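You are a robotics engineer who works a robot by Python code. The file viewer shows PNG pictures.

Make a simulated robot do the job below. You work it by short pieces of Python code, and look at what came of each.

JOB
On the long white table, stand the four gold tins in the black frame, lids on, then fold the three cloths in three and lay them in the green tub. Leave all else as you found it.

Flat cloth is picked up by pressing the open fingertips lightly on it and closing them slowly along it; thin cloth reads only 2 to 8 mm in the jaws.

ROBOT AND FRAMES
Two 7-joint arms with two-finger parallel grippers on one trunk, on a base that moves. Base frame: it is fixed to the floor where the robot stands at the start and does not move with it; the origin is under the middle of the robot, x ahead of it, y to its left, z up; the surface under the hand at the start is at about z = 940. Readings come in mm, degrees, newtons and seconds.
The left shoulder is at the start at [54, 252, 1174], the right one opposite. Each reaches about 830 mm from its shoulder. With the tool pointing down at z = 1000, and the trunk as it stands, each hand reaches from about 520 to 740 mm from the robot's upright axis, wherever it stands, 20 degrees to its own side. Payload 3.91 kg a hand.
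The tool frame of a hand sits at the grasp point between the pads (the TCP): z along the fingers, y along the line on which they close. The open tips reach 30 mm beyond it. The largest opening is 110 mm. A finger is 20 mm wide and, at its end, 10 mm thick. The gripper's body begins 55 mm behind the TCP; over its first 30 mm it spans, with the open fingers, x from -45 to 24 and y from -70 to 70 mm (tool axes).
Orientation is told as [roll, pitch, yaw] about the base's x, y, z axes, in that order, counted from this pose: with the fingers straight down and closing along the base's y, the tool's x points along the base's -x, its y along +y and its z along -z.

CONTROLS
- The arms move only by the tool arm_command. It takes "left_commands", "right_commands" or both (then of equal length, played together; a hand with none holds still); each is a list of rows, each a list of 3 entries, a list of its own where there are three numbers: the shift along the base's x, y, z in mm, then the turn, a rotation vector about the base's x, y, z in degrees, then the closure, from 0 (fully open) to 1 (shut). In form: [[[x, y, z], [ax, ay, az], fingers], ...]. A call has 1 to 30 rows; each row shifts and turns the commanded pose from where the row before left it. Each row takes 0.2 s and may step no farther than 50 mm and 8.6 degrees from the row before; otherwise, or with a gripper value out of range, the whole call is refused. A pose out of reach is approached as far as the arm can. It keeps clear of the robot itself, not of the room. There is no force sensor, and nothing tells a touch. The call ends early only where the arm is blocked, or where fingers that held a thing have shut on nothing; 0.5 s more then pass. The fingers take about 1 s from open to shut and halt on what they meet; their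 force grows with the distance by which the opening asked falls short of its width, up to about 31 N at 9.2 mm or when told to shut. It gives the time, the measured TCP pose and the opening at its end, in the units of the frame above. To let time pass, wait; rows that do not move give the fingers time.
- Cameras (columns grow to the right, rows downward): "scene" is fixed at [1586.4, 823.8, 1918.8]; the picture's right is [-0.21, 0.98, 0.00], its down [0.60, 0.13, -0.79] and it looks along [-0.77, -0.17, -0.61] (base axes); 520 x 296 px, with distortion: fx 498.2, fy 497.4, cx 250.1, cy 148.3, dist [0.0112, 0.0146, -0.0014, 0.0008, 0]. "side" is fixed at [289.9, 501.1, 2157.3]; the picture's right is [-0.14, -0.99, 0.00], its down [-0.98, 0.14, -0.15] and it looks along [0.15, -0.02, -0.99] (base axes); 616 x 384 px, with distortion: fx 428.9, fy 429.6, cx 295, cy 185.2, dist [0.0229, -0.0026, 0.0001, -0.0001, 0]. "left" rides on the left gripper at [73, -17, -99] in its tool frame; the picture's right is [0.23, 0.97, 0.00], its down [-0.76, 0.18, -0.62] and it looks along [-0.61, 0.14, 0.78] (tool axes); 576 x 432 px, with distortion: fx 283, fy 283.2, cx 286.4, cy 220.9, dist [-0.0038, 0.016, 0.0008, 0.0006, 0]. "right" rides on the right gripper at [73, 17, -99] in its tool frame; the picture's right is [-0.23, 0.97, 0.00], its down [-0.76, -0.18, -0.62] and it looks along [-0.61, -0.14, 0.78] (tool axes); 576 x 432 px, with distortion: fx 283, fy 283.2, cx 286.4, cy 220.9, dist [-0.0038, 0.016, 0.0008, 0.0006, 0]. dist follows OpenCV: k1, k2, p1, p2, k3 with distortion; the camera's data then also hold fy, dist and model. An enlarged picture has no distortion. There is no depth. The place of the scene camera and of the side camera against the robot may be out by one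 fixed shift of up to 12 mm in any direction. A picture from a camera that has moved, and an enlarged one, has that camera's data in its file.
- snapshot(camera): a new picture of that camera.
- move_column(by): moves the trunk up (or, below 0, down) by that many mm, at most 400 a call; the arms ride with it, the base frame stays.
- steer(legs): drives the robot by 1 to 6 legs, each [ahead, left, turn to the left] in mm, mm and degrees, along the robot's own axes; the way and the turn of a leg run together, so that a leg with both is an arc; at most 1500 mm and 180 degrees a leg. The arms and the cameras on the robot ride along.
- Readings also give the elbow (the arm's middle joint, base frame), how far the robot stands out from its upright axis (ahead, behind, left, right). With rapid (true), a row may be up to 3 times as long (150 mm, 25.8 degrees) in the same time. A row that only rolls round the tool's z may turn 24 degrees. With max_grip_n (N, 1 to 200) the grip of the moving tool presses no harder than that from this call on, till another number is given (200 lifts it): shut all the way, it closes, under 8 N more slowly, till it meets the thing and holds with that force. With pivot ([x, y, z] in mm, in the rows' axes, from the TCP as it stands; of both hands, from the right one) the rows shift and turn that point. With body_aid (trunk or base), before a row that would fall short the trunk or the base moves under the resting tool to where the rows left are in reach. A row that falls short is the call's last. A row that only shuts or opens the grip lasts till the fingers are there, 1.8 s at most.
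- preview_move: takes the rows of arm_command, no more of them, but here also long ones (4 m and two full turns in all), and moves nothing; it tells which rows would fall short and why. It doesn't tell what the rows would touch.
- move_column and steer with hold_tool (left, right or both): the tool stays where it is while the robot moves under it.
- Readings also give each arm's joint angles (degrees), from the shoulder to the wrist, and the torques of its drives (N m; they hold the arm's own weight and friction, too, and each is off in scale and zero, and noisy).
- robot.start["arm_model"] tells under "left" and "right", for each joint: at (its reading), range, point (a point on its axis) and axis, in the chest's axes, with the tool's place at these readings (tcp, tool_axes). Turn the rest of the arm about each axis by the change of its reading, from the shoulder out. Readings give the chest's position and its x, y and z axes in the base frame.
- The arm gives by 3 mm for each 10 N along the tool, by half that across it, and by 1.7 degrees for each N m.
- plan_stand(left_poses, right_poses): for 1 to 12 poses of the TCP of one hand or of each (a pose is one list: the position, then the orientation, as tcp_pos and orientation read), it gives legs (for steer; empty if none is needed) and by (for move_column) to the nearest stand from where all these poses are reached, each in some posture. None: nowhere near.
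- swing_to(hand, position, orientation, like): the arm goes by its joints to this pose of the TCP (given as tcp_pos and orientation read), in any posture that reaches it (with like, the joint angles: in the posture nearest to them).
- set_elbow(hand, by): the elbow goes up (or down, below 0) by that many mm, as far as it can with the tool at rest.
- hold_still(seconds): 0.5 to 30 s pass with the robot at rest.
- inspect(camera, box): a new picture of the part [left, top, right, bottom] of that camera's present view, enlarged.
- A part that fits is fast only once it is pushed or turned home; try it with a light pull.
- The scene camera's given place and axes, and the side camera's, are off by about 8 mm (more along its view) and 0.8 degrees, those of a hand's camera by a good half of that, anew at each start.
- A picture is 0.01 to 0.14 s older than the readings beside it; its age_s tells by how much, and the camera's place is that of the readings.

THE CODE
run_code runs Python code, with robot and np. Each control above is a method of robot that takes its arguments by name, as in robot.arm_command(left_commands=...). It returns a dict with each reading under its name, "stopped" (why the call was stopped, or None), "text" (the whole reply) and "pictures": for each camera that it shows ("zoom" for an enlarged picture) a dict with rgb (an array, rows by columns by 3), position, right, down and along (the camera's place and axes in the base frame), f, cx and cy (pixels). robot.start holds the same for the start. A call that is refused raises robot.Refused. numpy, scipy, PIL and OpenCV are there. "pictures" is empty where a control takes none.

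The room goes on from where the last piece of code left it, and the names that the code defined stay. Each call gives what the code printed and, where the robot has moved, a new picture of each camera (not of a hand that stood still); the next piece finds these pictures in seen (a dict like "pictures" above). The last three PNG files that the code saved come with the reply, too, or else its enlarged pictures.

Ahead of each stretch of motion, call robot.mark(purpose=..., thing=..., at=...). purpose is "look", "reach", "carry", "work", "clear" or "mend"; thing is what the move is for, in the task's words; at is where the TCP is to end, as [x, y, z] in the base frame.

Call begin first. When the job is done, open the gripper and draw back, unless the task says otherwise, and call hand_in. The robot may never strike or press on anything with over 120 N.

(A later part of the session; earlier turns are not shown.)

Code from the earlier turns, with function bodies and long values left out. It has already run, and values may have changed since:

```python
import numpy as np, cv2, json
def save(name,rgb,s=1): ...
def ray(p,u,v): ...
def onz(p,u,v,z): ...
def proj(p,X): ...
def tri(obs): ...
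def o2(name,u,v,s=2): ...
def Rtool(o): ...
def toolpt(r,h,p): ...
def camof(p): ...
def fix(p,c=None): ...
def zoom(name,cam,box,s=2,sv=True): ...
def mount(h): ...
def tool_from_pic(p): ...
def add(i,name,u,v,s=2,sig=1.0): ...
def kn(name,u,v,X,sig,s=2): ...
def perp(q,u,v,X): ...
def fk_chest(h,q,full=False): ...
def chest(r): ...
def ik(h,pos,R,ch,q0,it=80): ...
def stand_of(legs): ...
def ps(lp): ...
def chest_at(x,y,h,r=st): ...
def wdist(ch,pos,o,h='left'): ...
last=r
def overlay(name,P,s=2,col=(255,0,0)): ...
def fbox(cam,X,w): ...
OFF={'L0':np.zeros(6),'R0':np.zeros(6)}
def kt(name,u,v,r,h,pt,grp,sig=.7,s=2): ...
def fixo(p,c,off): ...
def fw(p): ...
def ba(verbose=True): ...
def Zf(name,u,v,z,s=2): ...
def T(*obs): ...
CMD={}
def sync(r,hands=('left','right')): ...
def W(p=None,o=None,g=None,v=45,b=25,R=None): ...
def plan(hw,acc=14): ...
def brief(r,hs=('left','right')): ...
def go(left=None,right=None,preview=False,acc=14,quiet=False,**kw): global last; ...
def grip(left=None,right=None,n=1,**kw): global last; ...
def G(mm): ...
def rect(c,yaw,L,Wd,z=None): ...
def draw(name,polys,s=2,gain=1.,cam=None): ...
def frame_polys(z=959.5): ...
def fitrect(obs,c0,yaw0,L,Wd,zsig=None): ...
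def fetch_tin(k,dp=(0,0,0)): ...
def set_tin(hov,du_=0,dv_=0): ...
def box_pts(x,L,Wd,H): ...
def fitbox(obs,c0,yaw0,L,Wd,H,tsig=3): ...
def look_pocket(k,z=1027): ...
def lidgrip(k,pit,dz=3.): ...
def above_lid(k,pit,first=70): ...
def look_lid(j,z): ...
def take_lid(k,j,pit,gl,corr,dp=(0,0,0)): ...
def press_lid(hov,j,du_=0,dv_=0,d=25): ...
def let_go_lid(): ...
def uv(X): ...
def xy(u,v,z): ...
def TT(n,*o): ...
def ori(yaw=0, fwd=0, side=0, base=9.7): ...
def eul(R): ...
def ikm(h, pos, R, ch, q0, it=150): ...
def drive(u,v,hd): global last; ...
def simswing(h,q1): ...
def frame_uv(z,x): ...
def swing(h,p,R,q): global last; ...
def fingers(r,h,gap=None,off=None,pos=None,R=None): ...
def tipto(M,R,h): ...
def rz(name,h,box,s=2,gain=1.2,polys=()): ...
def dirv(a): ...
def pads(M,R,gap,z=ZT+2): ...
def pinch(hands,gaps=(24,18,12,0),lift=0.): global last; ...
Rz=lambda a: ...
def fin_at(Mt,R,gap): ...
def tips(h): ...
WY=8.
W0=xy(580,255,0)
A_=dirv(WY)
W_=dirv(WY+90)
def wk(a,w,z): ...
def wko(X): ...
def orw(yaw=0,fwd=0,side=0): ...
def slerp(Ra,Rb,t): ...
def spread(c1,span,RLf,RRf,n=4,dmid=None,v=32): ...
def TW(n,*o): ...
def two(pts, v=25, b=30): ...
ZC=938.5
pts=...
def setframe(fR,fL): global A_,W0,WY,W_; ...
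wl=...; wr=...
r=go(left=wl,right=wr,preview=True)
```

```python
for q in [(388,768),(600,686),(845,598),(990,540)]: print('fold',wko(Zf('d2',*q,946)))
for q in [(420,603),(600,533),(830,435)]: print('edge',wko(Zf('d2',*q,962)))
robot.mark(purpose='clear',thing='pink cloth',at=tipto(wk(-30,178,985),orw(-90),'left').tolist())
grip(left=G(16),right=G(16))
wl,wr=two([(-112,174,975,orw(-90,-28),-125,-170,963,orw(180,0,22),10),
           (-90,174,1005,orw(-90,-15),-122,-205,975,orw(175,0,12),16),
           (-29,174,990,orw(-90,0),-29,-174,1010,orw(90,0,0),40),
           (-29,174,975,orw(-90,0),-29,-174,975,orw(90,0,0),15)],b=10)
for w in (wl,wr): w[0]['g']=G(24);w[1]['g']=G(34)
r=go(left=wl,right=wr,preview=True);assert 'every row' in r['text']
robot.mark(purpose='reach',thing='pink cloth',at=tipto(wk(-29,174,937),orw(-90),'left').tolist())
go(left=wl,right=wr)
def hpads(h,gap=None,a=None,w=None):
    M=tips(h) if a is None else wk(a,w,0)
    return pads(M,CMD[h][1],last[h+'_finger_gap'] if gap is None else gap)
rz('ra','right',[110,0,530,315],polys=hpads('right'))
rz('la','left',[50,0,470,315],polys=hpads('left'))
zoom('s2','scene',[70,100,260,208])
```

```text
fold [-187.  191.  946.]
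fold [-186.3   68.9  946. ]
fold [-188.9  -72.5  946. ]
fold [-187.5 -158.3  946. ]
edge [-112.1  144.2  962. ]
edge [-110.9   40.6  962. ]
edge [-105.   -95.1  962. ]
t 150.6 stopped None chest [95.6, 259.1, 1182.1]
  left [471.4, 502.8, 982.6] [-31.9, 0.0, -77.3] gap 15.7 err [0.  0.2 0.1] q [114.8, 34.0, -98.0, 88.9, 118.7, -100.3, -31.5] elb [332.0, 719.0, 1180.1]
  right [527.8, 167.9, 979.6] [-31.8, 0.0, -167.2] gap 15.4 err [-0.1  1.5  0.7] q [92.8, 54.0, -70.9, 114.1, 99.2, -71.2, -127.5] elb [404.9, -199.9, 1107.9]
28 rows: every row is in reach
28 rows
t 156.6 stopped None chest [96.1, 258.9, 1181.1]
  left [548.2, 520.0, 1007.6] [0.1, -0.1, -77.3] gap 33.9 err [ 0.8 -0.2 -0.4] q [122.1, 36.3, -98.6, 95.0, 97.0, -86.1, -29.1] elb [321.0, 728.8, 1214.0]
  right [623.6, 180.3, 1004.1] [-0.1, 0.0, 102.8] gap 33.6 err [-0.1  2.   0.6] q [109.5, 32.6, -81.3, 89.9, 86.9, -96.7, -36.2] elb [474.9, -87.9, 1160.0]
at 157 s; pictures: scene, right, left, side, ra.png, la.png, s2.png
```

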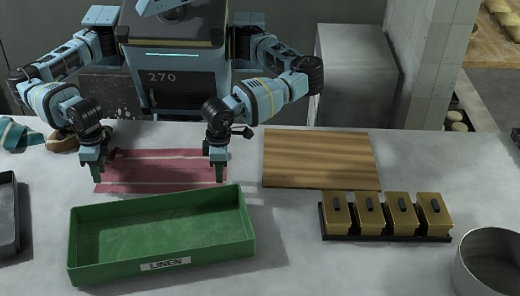

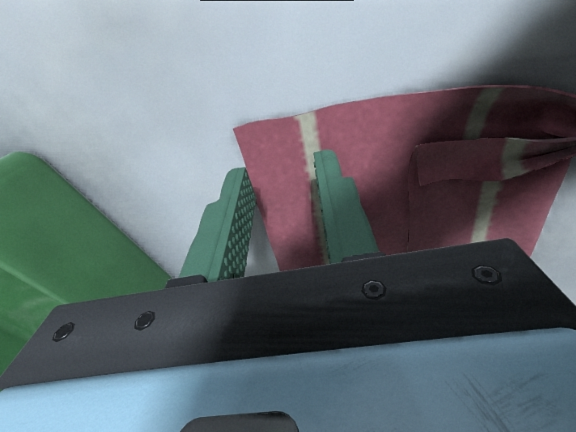

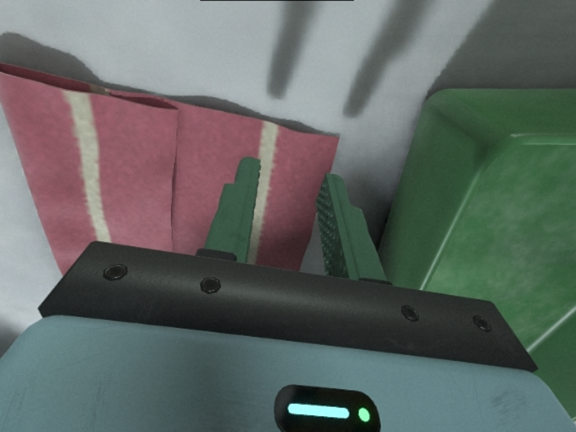

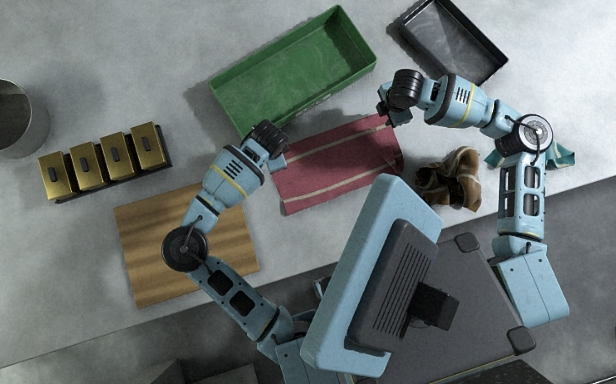

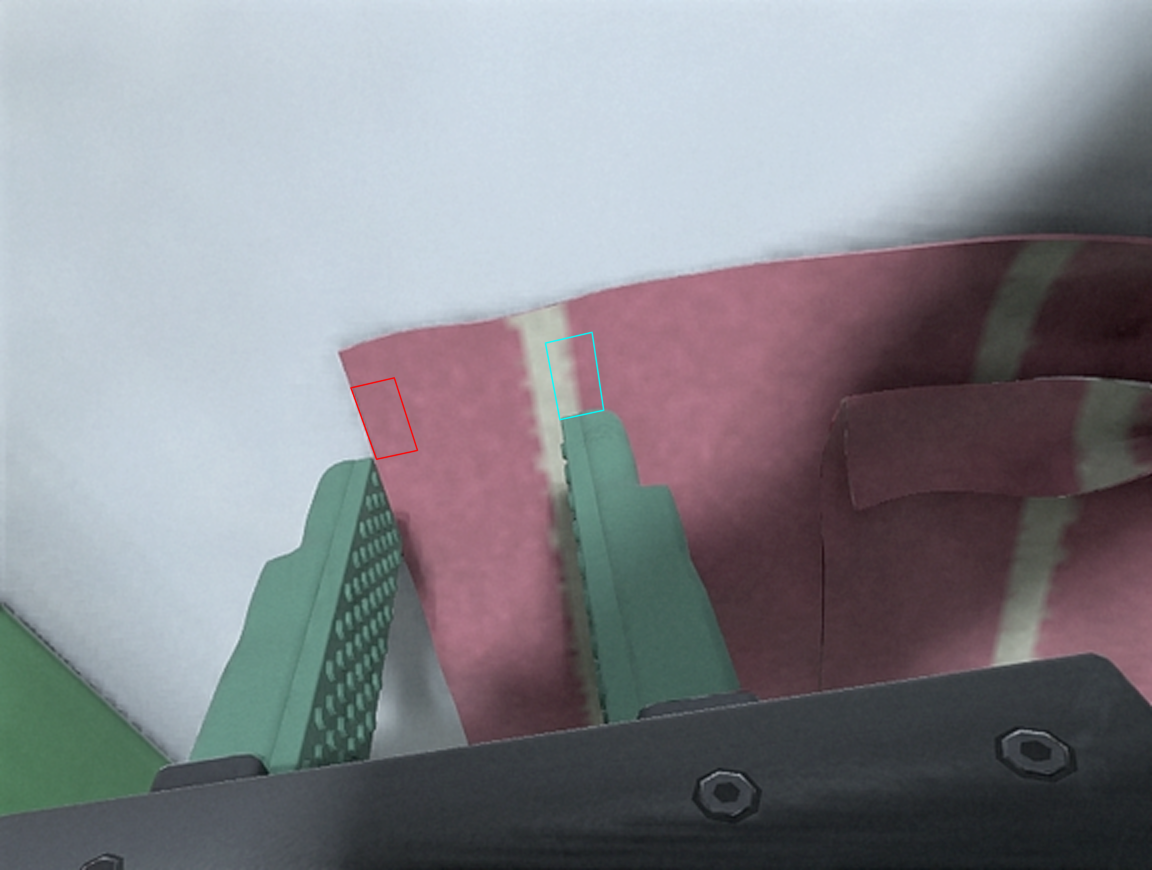

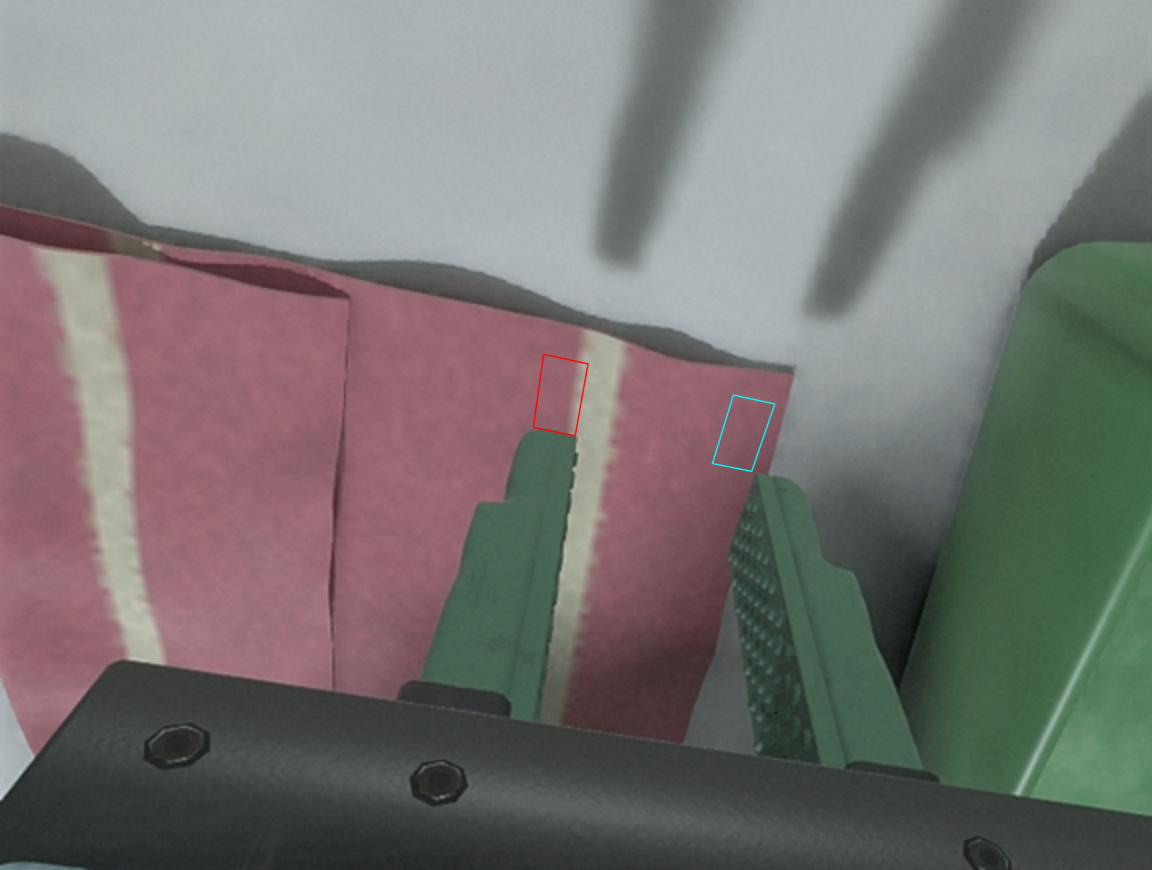

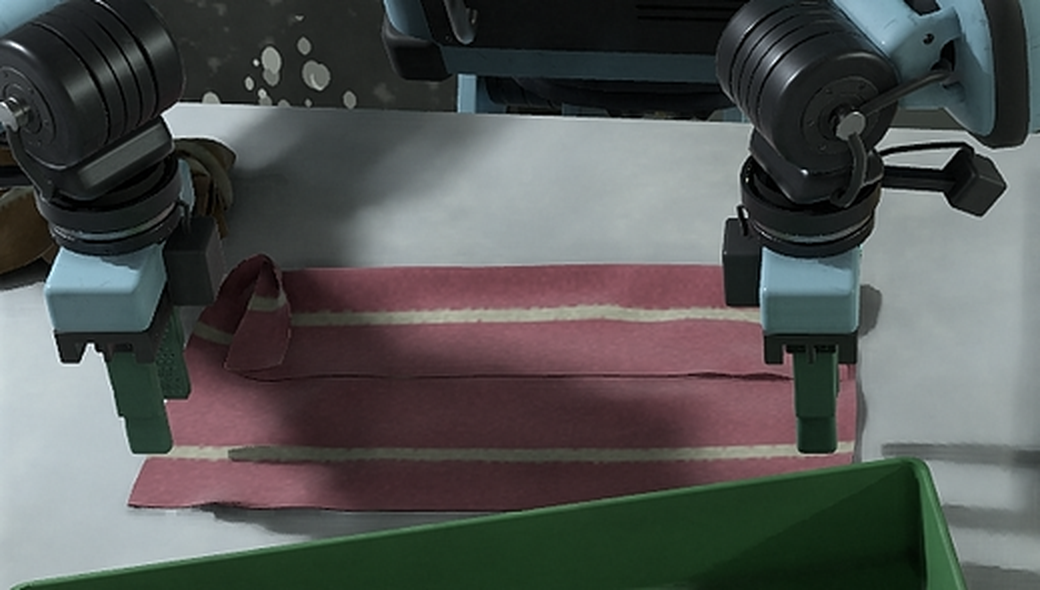

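```python
rz('ra','right',[390,70,576,210],gain=1.6)
zoom('s2','scene',[80,130,167,180],sv=False);draw('s2',[],gain=1.6)
zoom('d2','side',[345,125,448,190],sv=False);draw('d2',[],gain=1.6)
```

```text
at 157 s; pictures: ra.png, s2.png, d2.png
```

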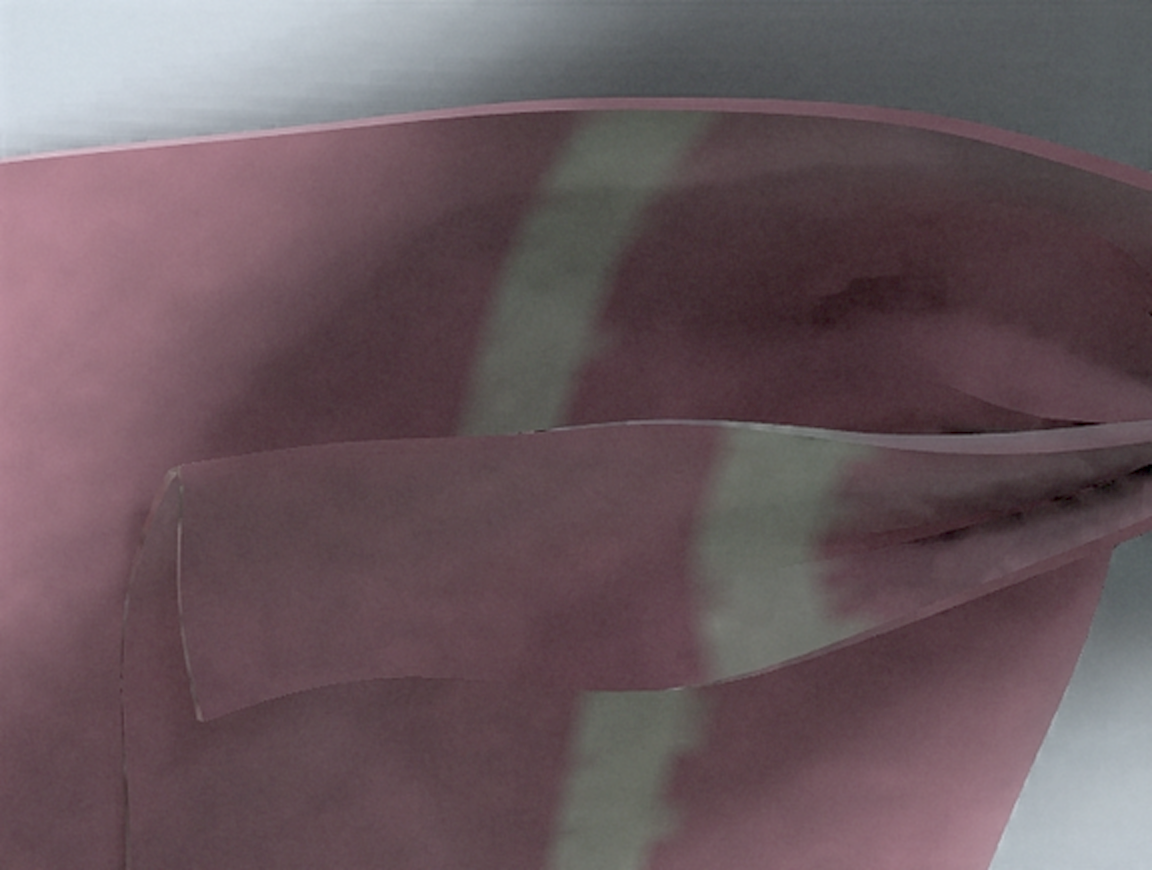

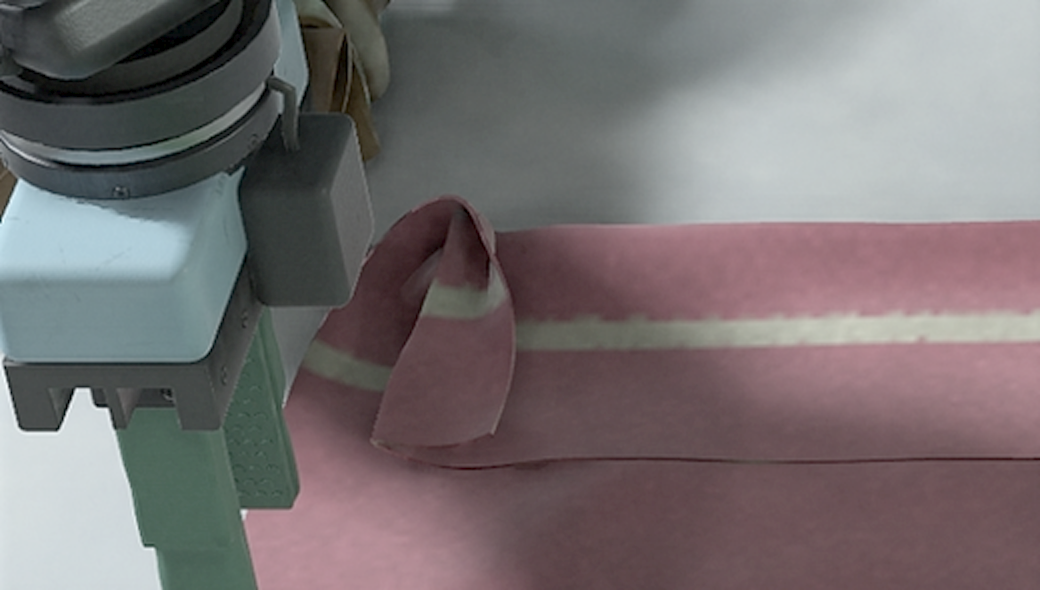

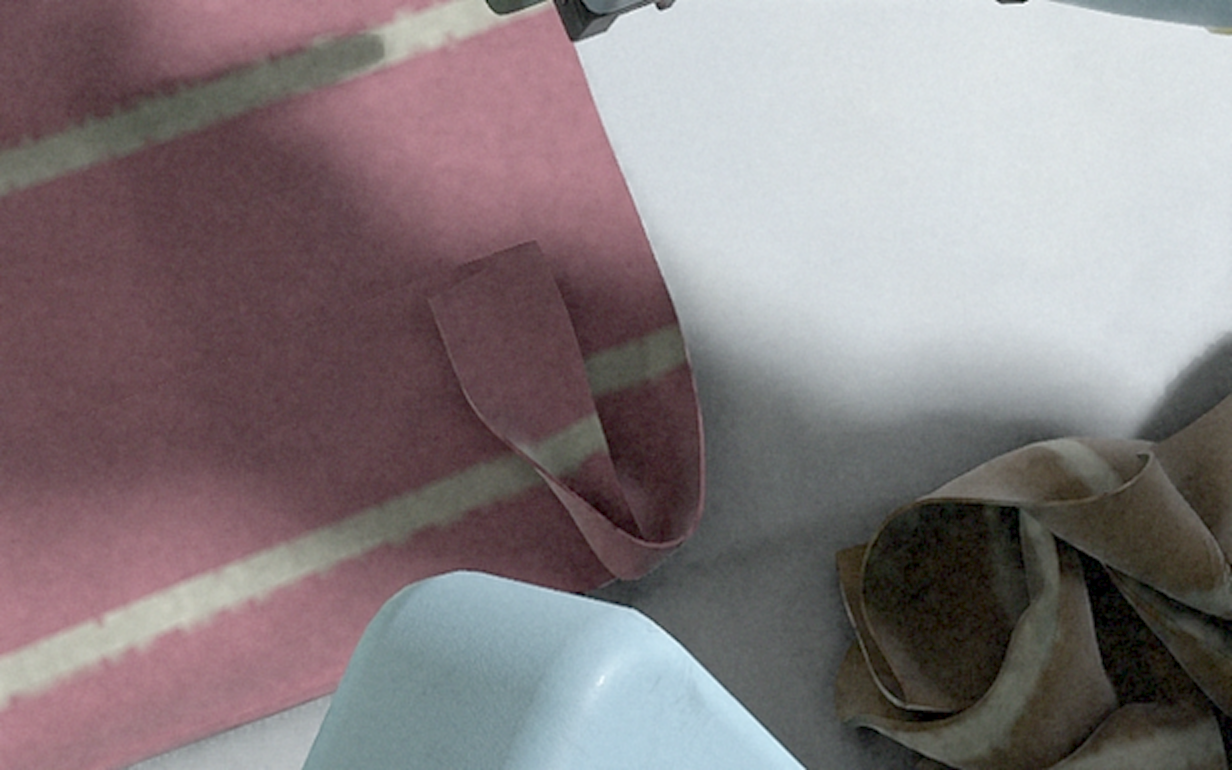

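```python
TW('tip',('d2',429,300),('s2',495,433),('ra',201,719))
TW('crease end',('d2',537,241),('s2',372,442),('ra',178,469))
TW('free s1',('d2',524,458),('s2',506,290),('ra',800,660))
TW('crease s1',('d2',601,432),('s2',426,298),('ra',800,430))
TW('top',('d2',655,545),('s2',455,198))
TW('base s2',('d2',684,342),('s2',308,352),('ra',650,104))
for q in [(470,400)]:print(wko(Zf('d2',*q,953)))
```

```text
tip work [-109.6 -129.3  946. ] [0.7, 0.7, 0.6]
crease end work [-105.2 -159.6  947.2] [0.5, 0.4, 0.5]
free s1 work [-156.4 -132.8  958.3] [1.3, 1.7, 2.7]
crease s1 work [-155.9 -154.2  954.1] [0.7, 0.2, 0.8]
top work [-186.6 -151.4  963.9] [0.8, 0.8]
base s2 work [-141.5 -183.6  947.5] [0.4, 0.5, 0.5]
[-136.5 -127.4  953. ]
at 157 s; pictures: none, as the robot has not moved
```

```python
RLw,RRw=orw(-90),orw(90)
def tl_(a,w,z,R=None): return tipto(wk(a,w,z),orw(-90) if R is None else R,'left')
def tr_(a,w,z,R=None): return tipto(wk(a,w,z),orw(90) if R is None else R,'right')
robot.mark(purpose='mend',thing='pink cloth',at=tr_(-136,-205,947).tolist())
go(left=[W(tl_(-28,174,955),v=25,b=8),W(tl_(-28,174,937),v=8)],right=[W(tr_(-136,-108,975),g=G(18),v=25,b=10),W(tr_(-136,-108,945.5),v=8)])
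rz('rb','right',[150,60,450,285],gain=1.5)
go(right=[W(tr_(-136,-150,946),v=7,b=5),W(tr_(-136,-205,946),v=7,b=4),W(tr_(-130,-212,975),v=15,b=10),W(tr_(-30,-174,975),g=G(34),v=30)])
rz('ra','right',[156,0,576,315],polys=hpads('right'),gain=1.5)
zoom('s2','scene',[70,100,260,208])
```

```text
10 rows
t 159.0 stopped None chest [95.5, 259.2, 1180.5]
  left [549.3, 520.1, 973.7] [0.3, -0.1, -77.3] gap 33.9 err [ 0.9 -0.4  3.7] q [118.7, 36.2, -99.5, 95.0, 93.8, -83.3, -28.8] elb [323.9, 729.1, 1196.1]
  right [503.5, 220.4, 974.7] [-0.2, 0.2, 102.7] gap 17.1 err [-1.   2.   0.7] q [106.0, 32.0, -83.2, 112.9, 85.5, -95.3, -12.6] elb [473.9, -84.9, 1139.1]
21 rows
t 163.5 stopped None chest [95.2, 259.0, 1181.9]
  right [622.8, 179.5, 1004.4] [0.0, 0.1, 102.7] gap 32.2 err [0.1 1.5 0.9] q [109.5, 32.6, -81.6, 89.8, 87.0, -96.7, -36.1] elb [474.0, -88.0, 1161.0]
at 163 s; pictures: scene, left, side, rb.png, ra.png, s2.png
```

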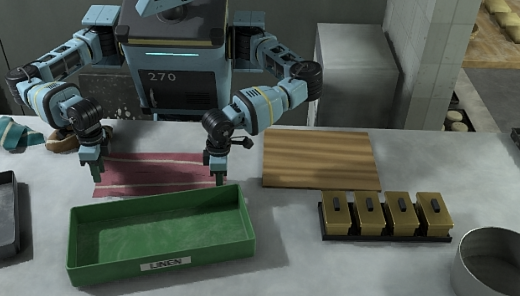

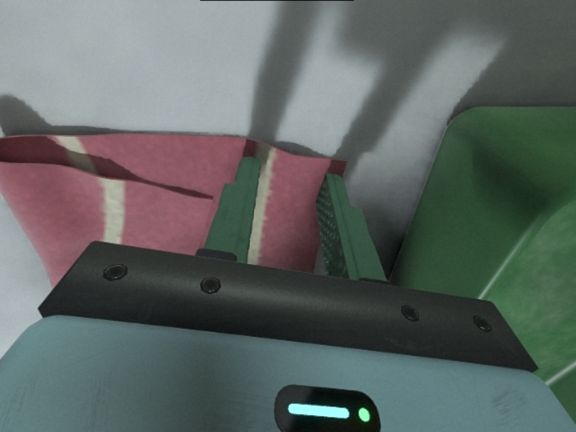

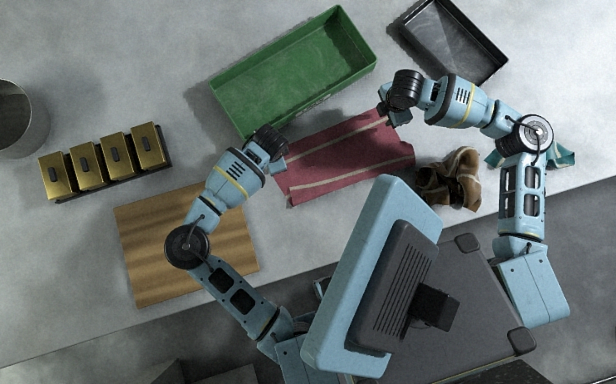

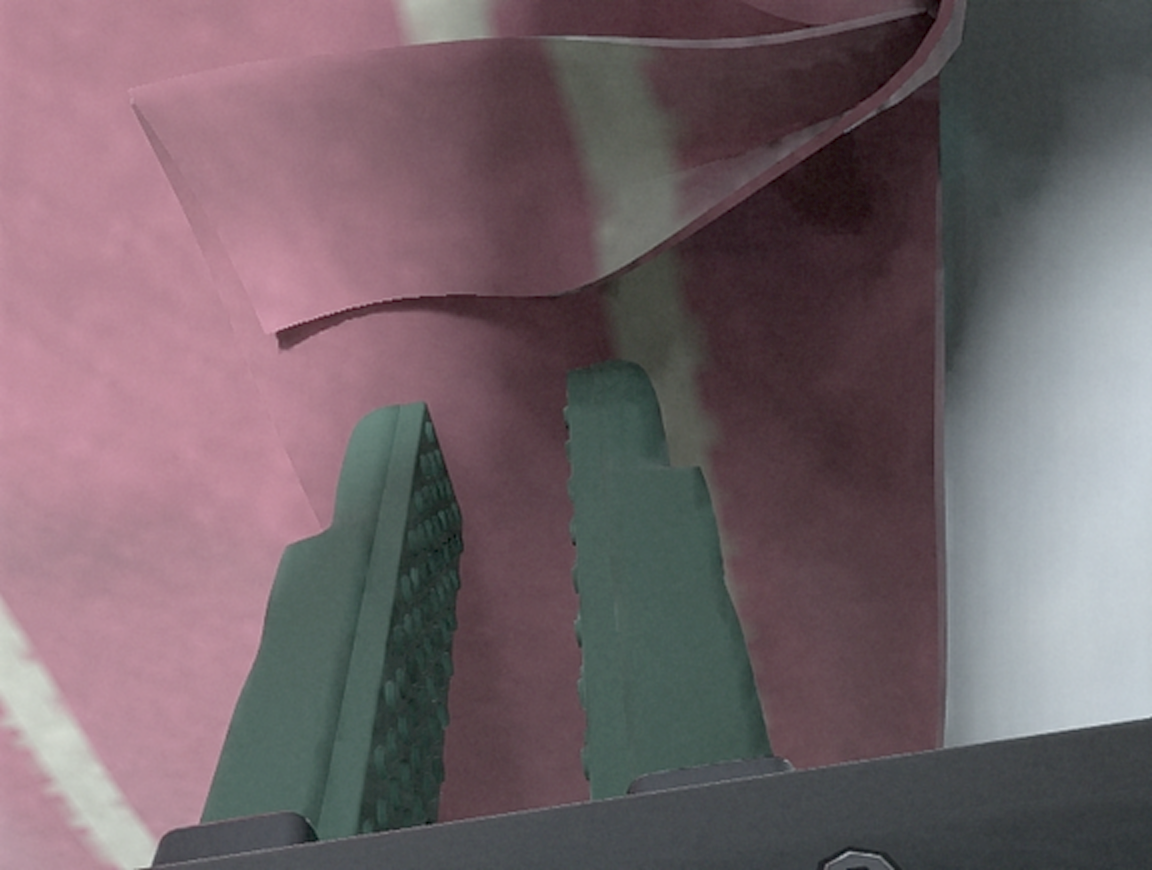

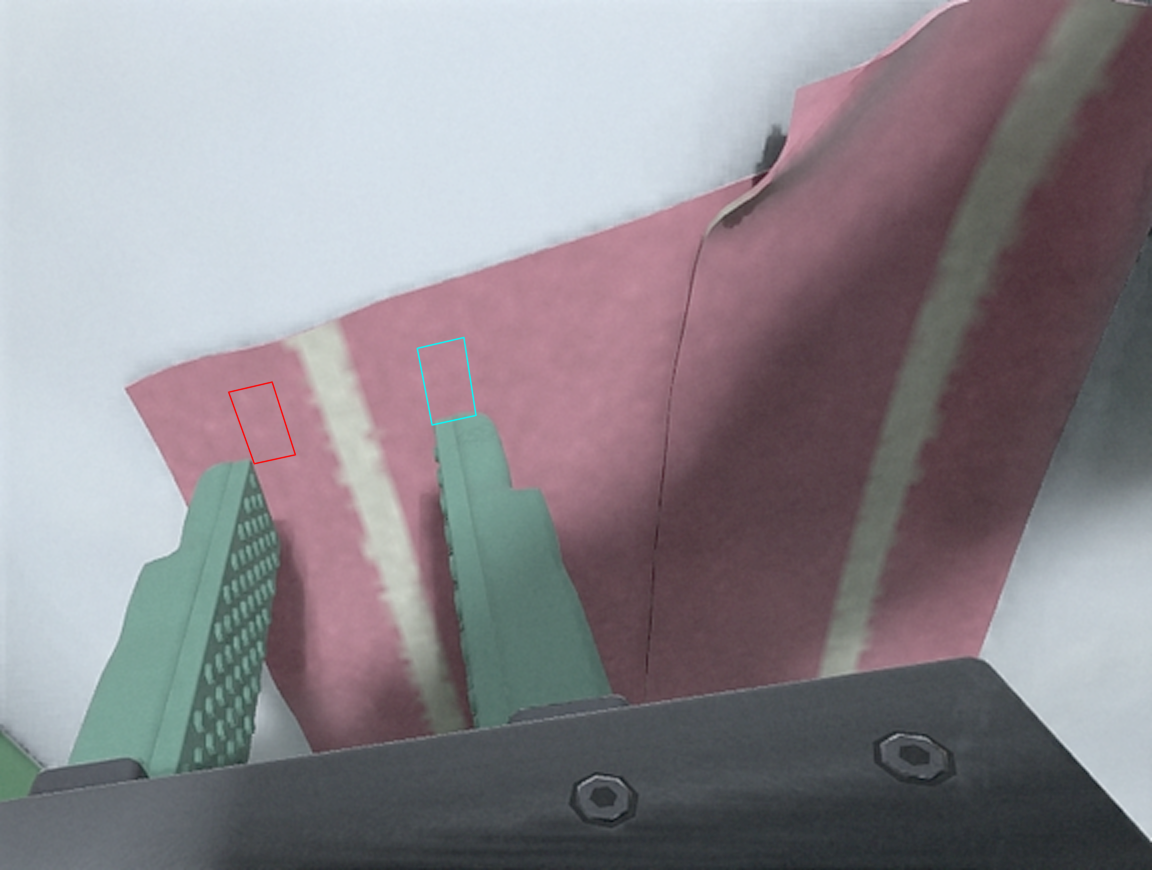

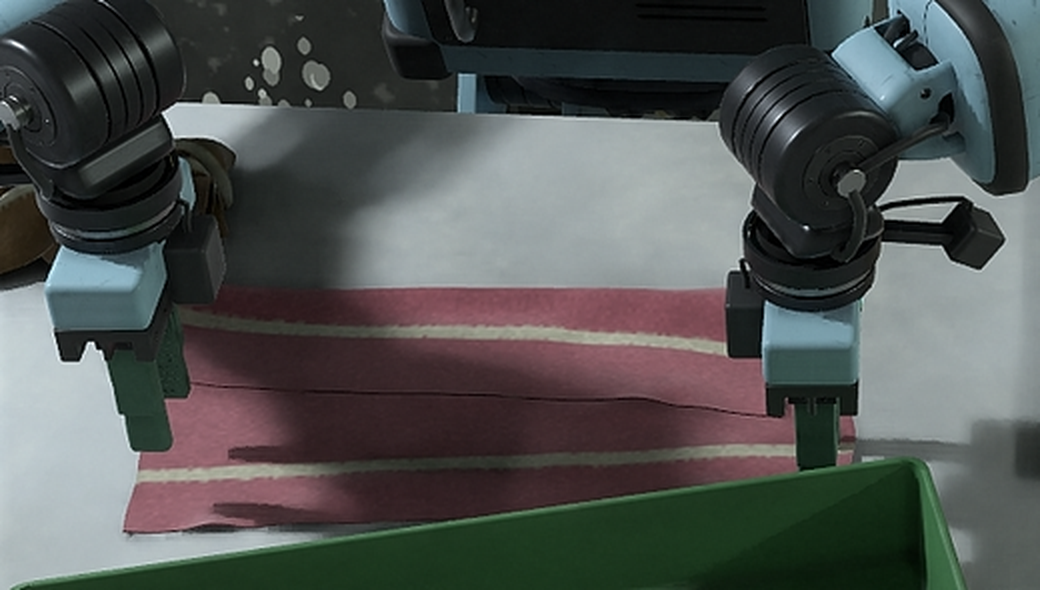

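```python
zoom('d2','side',[255,95,435,215],sv=False);draw('d2',[],gain=1.4)
rz('la','left',[0,60,400,360],gain=1.3)
rz('ra','right',[300,0,576,207],gain=1.5)
```

```text
at 163 s; pictures: d2.png, la.png, ra.png
```

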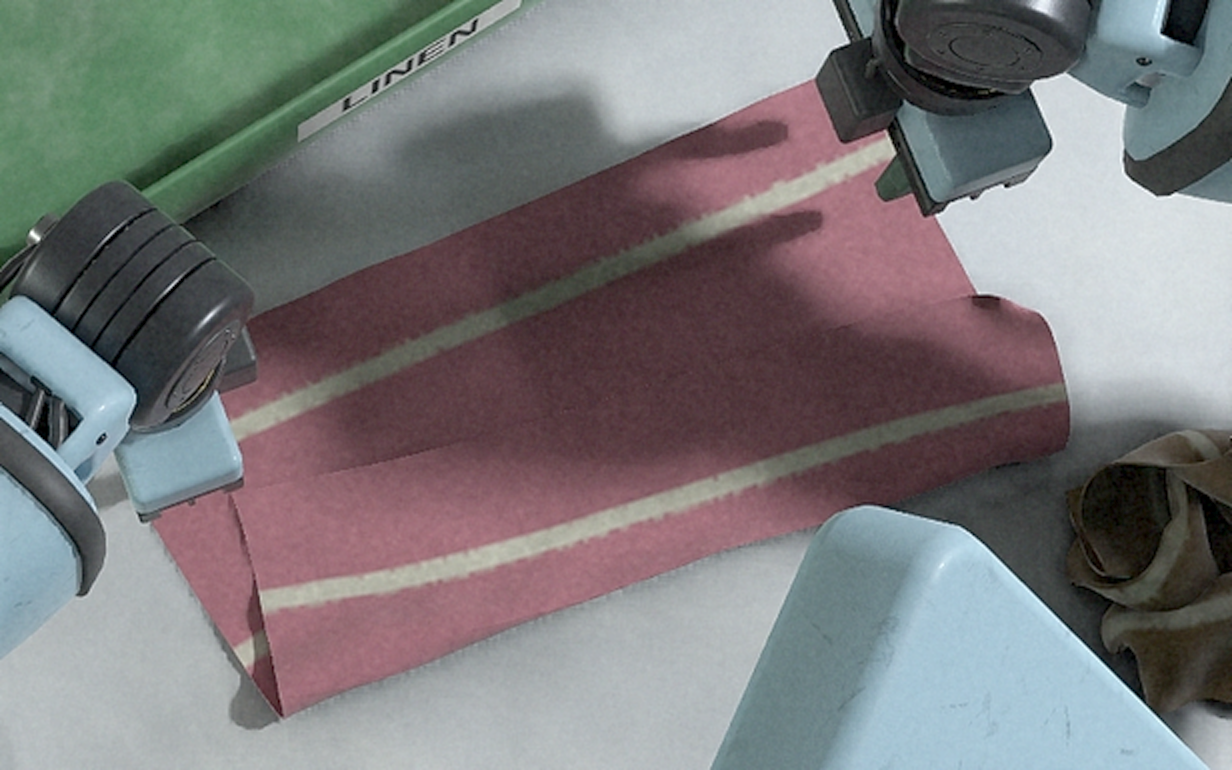

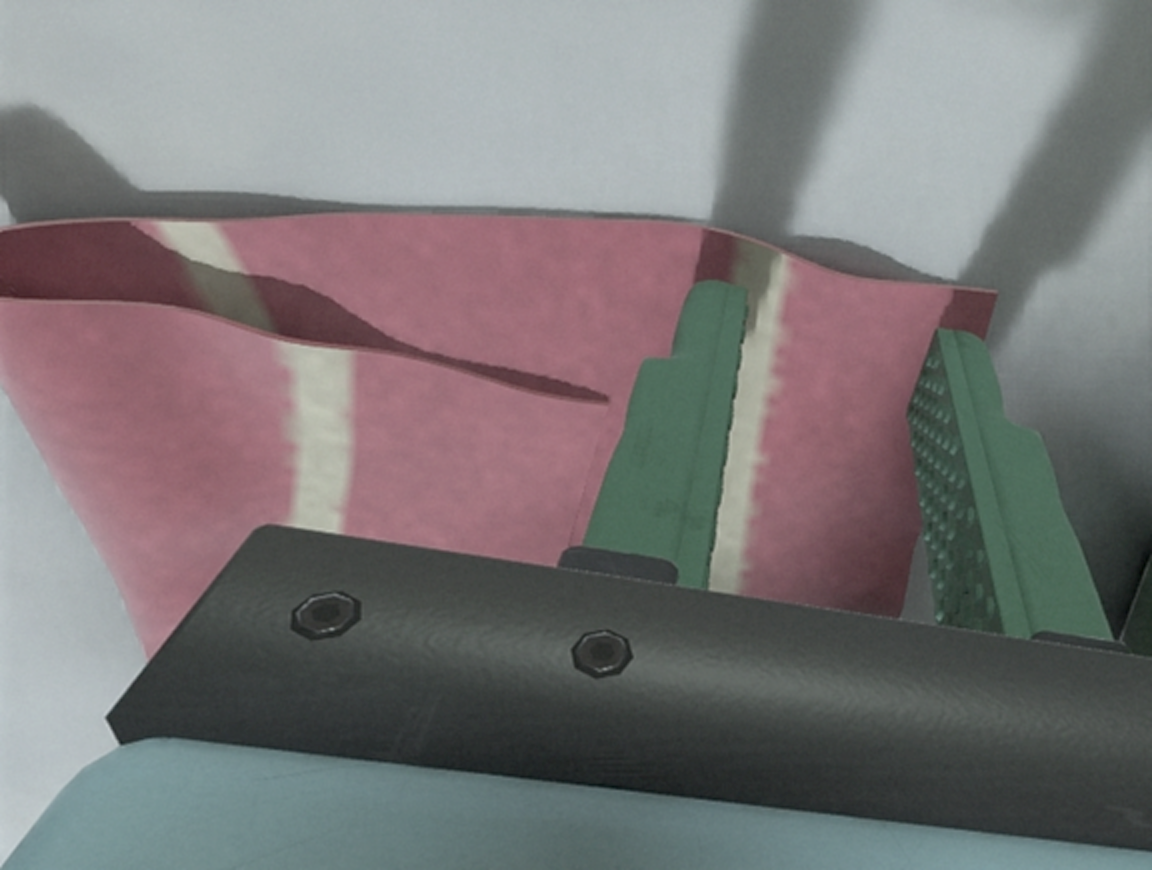

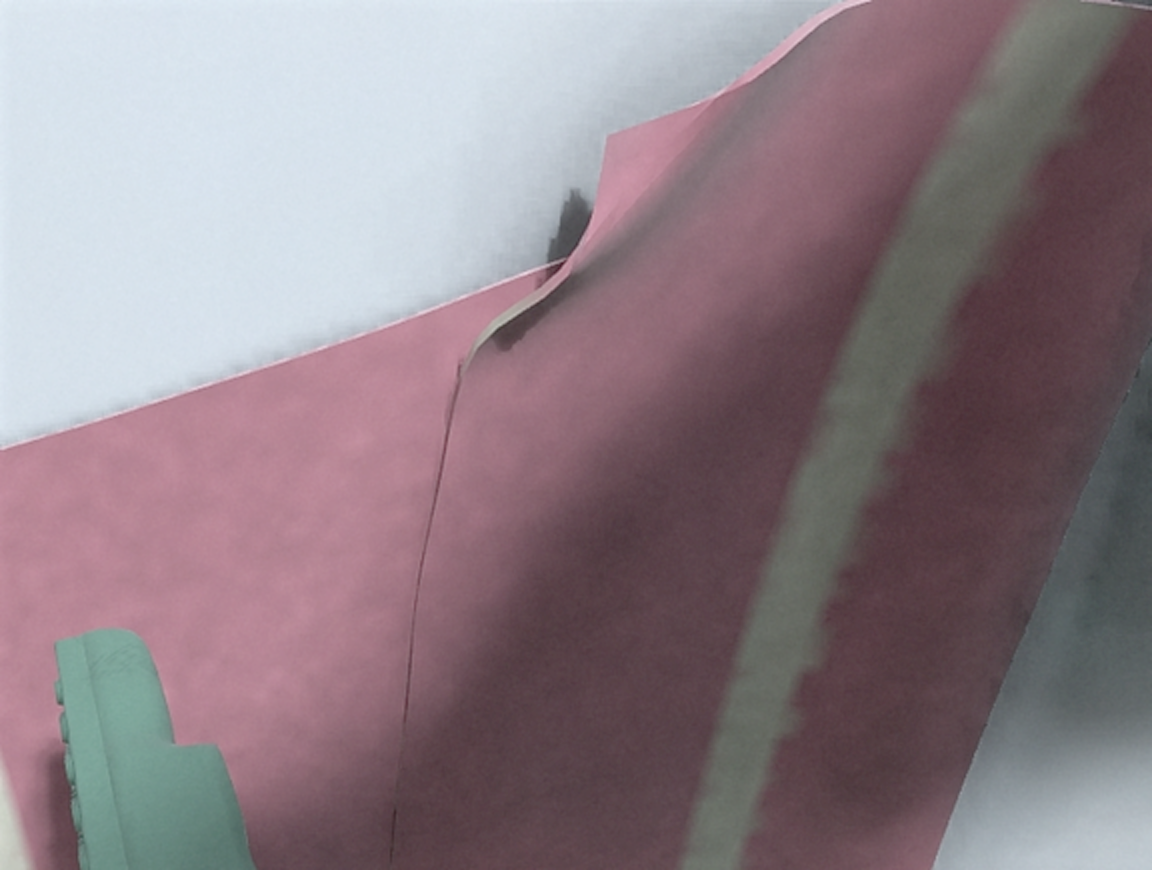

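```python
fR=Zf('s2',123,532,939.5);fL=Zf('la',997,291,939.5)
print(wko(fR),wko(fL))
setframe(fR,fL)
for n,nm,q,z in [('flapL','la',(608,404),942),('flapL d','d2',(229,492),942),('flapR','ra',(608,135),939),('foldL','d2',(283,717),945),('foldm','d2',(700,565),945),('foldR','d2',(1066,447),945),('edge m','d2',(480,438),942),('edge r','d2',(940,300),942),('baseR','d2',(975,293),939),('baseL','d2',(235,652),939),('baseL2','d2',(160,530),939)]:
    print(n,wko(Zf(nm,*q,z)))
print(wko(tips('left')),wko(tips('right')))
```

```text
[  18.4 -188.9  939.5] [ -0.5 191.1 939.5]
frame [673.6 249.3   0. ] 6.192803480863601
flapL [-68.8 155.4 942. ]
flapL d [-69.3 156.  942. ]
flapR [-139.3 -207.3  939. ]
foldL [-172.5  174.7  945. ]
foldm [-184.9  -23.8  945. ]
foldR [-202.4 -197.9  945. ]
edge m [-92.   42.2 942. ]
edge r [-117.8 -176.3  942. ]
baseR [-120.8 -193.4  939. ]
baseL [-136.5  182.4  939. ]
baseL2 [-72.2 191.3 939. ]
[-28.3 174.5 937. ] [ -47.6 -173.   975. ]
at 163 s; pictures: none, as the robot has not moved
```

```python
oL=np.array([1.4,1.1,4.8]);OFF['Lc']=np.r_[0,0,0,-oL]
robot.mark(purpose='mend',thing='pink cloth',at=tl_(-120,173,940).tolist())
hl=wko(tips('left'))
go(left=[W(tl_(hl[0],hl[1],962),v=12,b=8),W(tl_(-88,140,962),R=orw(-90),g=G(6),v=20,b=8),W(tl_(-88,140,939.5),v=7)],
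   right=[W(tr_(-40,-100,975),v=40,b=20),W(tr_(-34,15,965),R=orw(90),v=40,b=10),W(tr_(-34,15,936.5),v=7)])
go(left=[W(tl_(-120,173,939.5),v=6)])
rz('la','left',[100,40,500,340],gain=1.3)
zoom('d2','side',[255,95,435,215],sv=False);draw('d2',[rect(wk(-147,0,0),WY+9.7,84,381,942)],gain=1.4)
zoom('s2','scene',[70,100,260,208],sv=False);draw('s2',[rect(wk(-147,0,0),WY+9.7,84,381,942)],gain=1.2)
```

```text
17 rows
t 168.3 stopped None chest [95.4, 258.8, 1181.3]
  left [501.3, 470.6, 974.6] [0.3, 0.1, -74.4] gap 5.9 err [ 0.9 -0.3  0.3] q [120.2, 34.9, -100.7, 106.6, 93.6, -82.1, -13.2] elb [328.1, 723.2, 1204.0]
  right [584.3, 364.7, 967.8] [-0.3, 0.2, 105.4] gap 32.2 err [0.  2.2 2.8] q [108.0, 4.6, -85.2, 71.9, 83.5, -92.7, -28.7] elb [483.9, 73.1, 1147.0]
8 rows
t 170.4 stopped None chest [95.6, 258.7, 1181.3]
  left [462.1, 493.4, 974.5] [0.4, 0.1, -74.3] gap 5.9 err [ 1.5 -0.4  0.2] q [120.6, 42.0, -100.8, 116.2, 92.2, -82.4, -10.5] elb [298.9, 753.1, 1203.0]
at 171 s; pictures: scene, right, left, side, la.png, d2.png, s2.png
```

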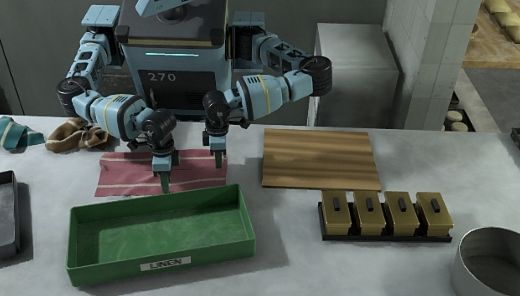

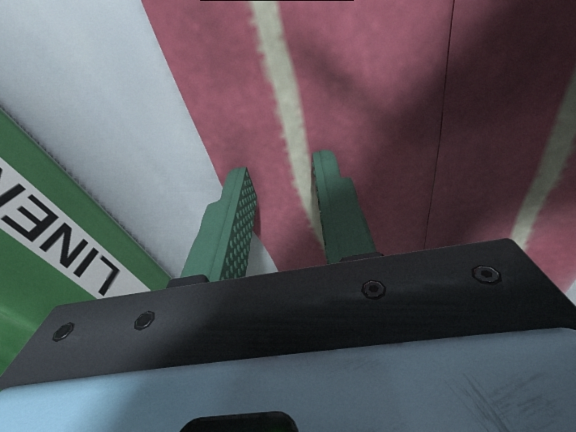

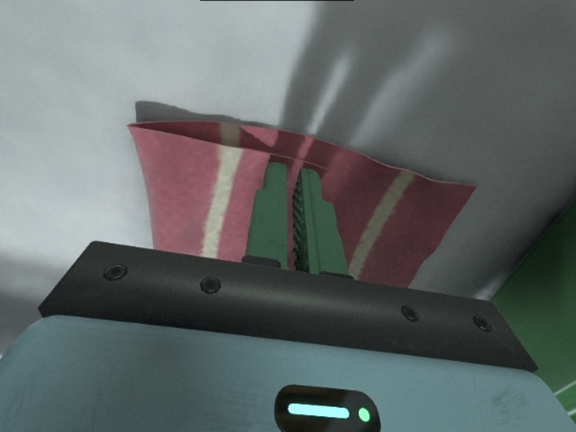

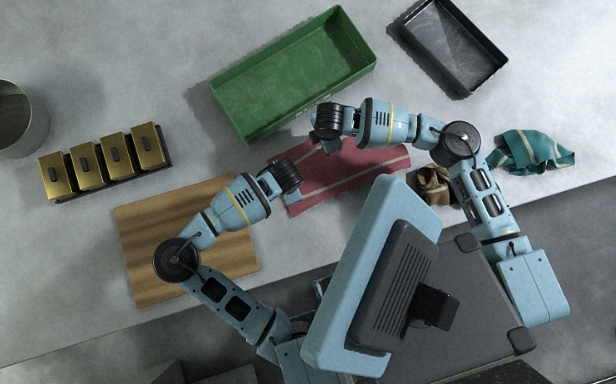

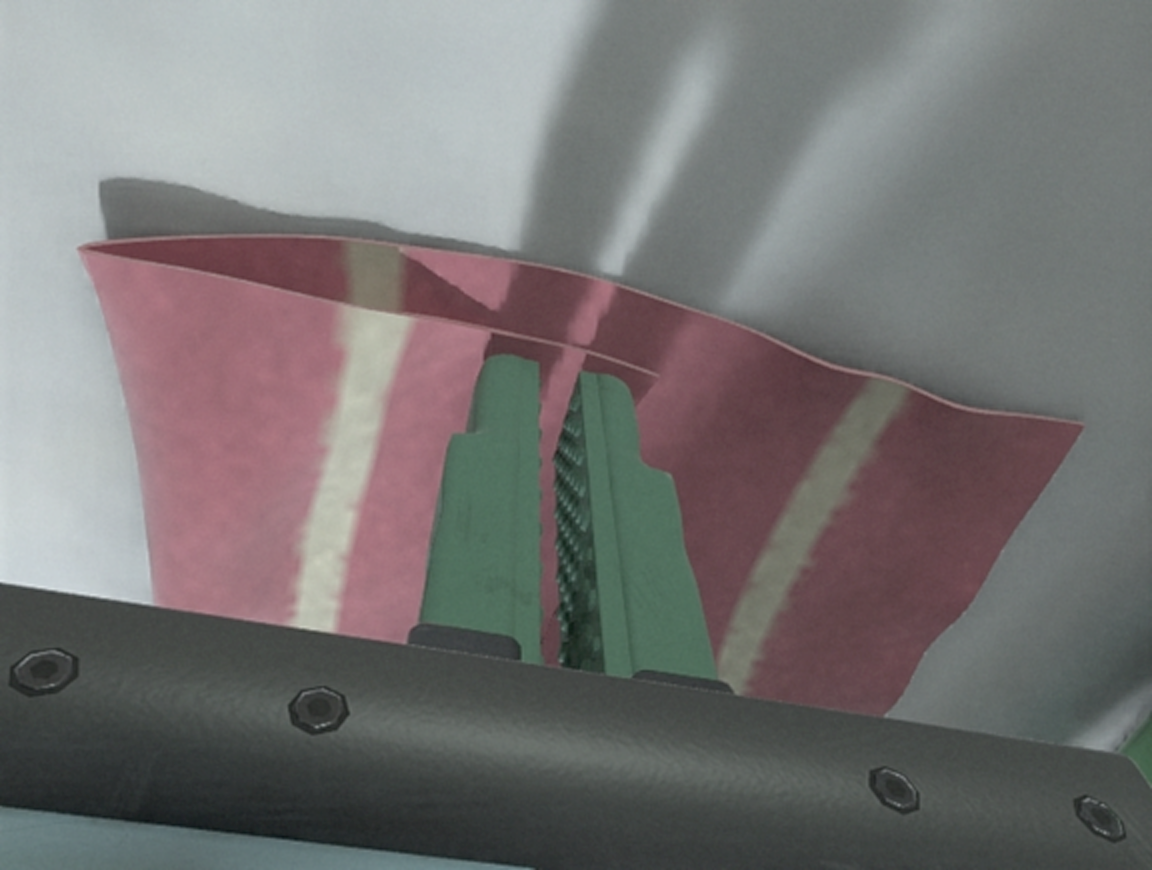

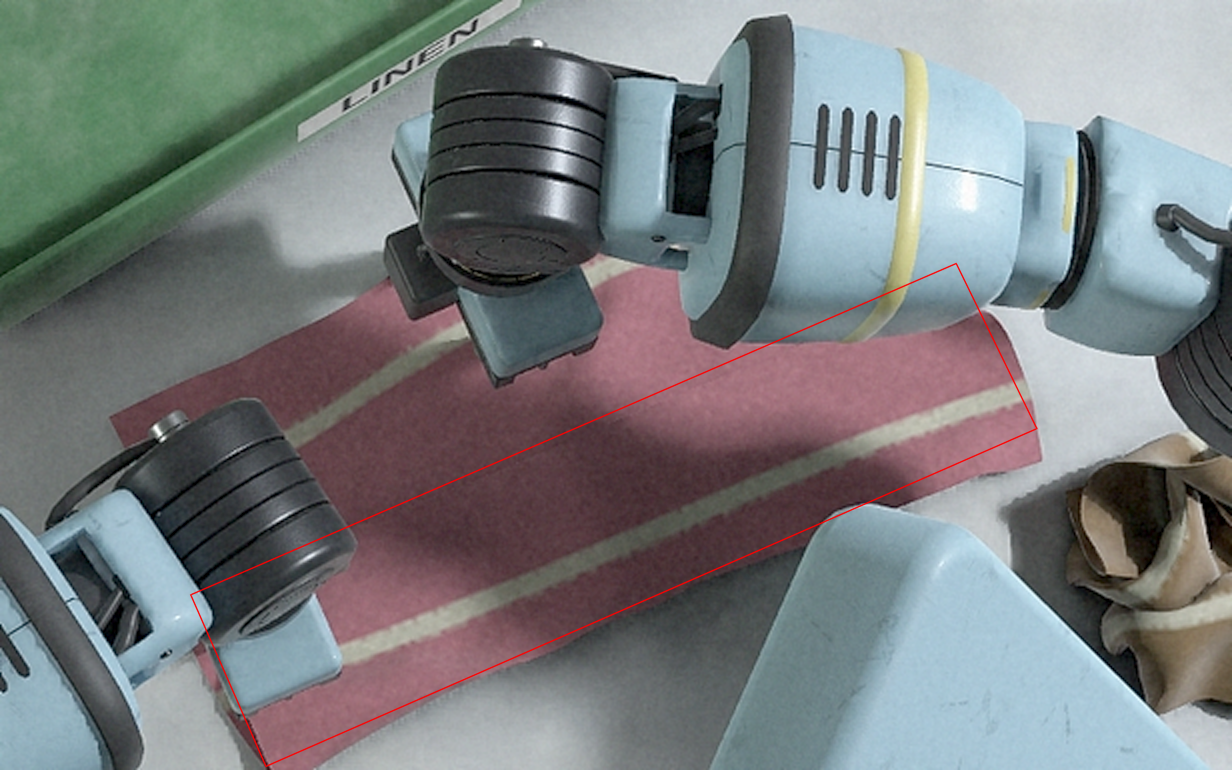

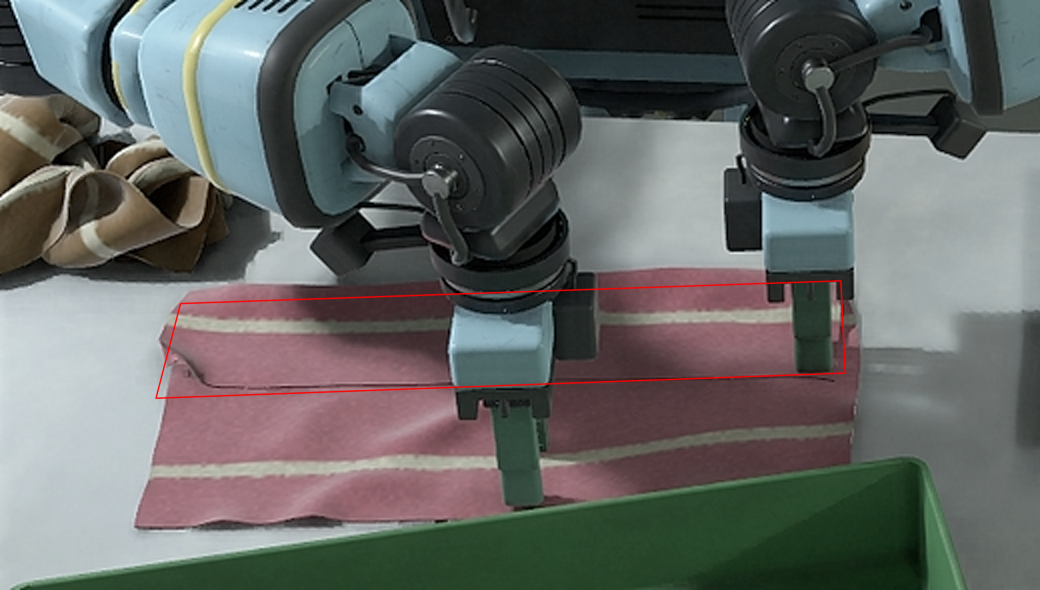

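```python
hl=wko(tips('left'));hr=wko(tips('right'))
RLp,RRp=orw(-90,5),orw(90,5)
robot.mark(purpose='reach',thing='pink cloth',at=tl_(-186,160,940).tolist())
go(left=[W(tl_(hl[0],hl[1],965),v=14,b=8),W(tl_(-160,165,985),v=40,b=15,g=G(20)),W(tl_(-186,160,975,RLp),R=RLp,g=G(36),v=40)],
   right=[W(tr_(hr[0],hr[1],965),v=14,b=8),W(tr_(-110,-80,990),v=40,b=15),W(tr_(-188,-175,975,RRp),R=RRp,g=G(36),v=40)])
rz('ra','right',[60,0,520,345],polys=hpads('right'),gain=1.3)
rz('la','left',[60,0,520,345],polys=hpads('left'),gain=1.3)
zoom('s2','scene',[70,100,260,208],sv=False);draw('s2',[rect(wk(-147,0,0),WY+9.7,84,381,942)]+hpads('left')+hpads('right'),gain=1.2)
```

```text
11 rows
t 173.8 stopped None chest [95.6, 258.8, 1182.3]
  left [398.8, 462.8, 1009.4] [5.0, 0.1, -74.4] gap 36.0 err [ 0.6  0.2 -0.3] q [125.9, 41.9, -98.9, 131.8, 92.1, -84.0, 5.2] elb [295.0, 752.0, 1230.1]
  right [486.6, 138.7, 1003.7] [-5.0, 0.1, 105.6] gap 35.3 err [0.9 1.8 0.3] q [106.8, 48.0, -79.4, 127.6, 85.6, -95.9, -17.3] elb [435.1, -170.2, 1154.0]
at 174 s; pictures: scene, right, left, side, ra.png, la.png, s2.png
```

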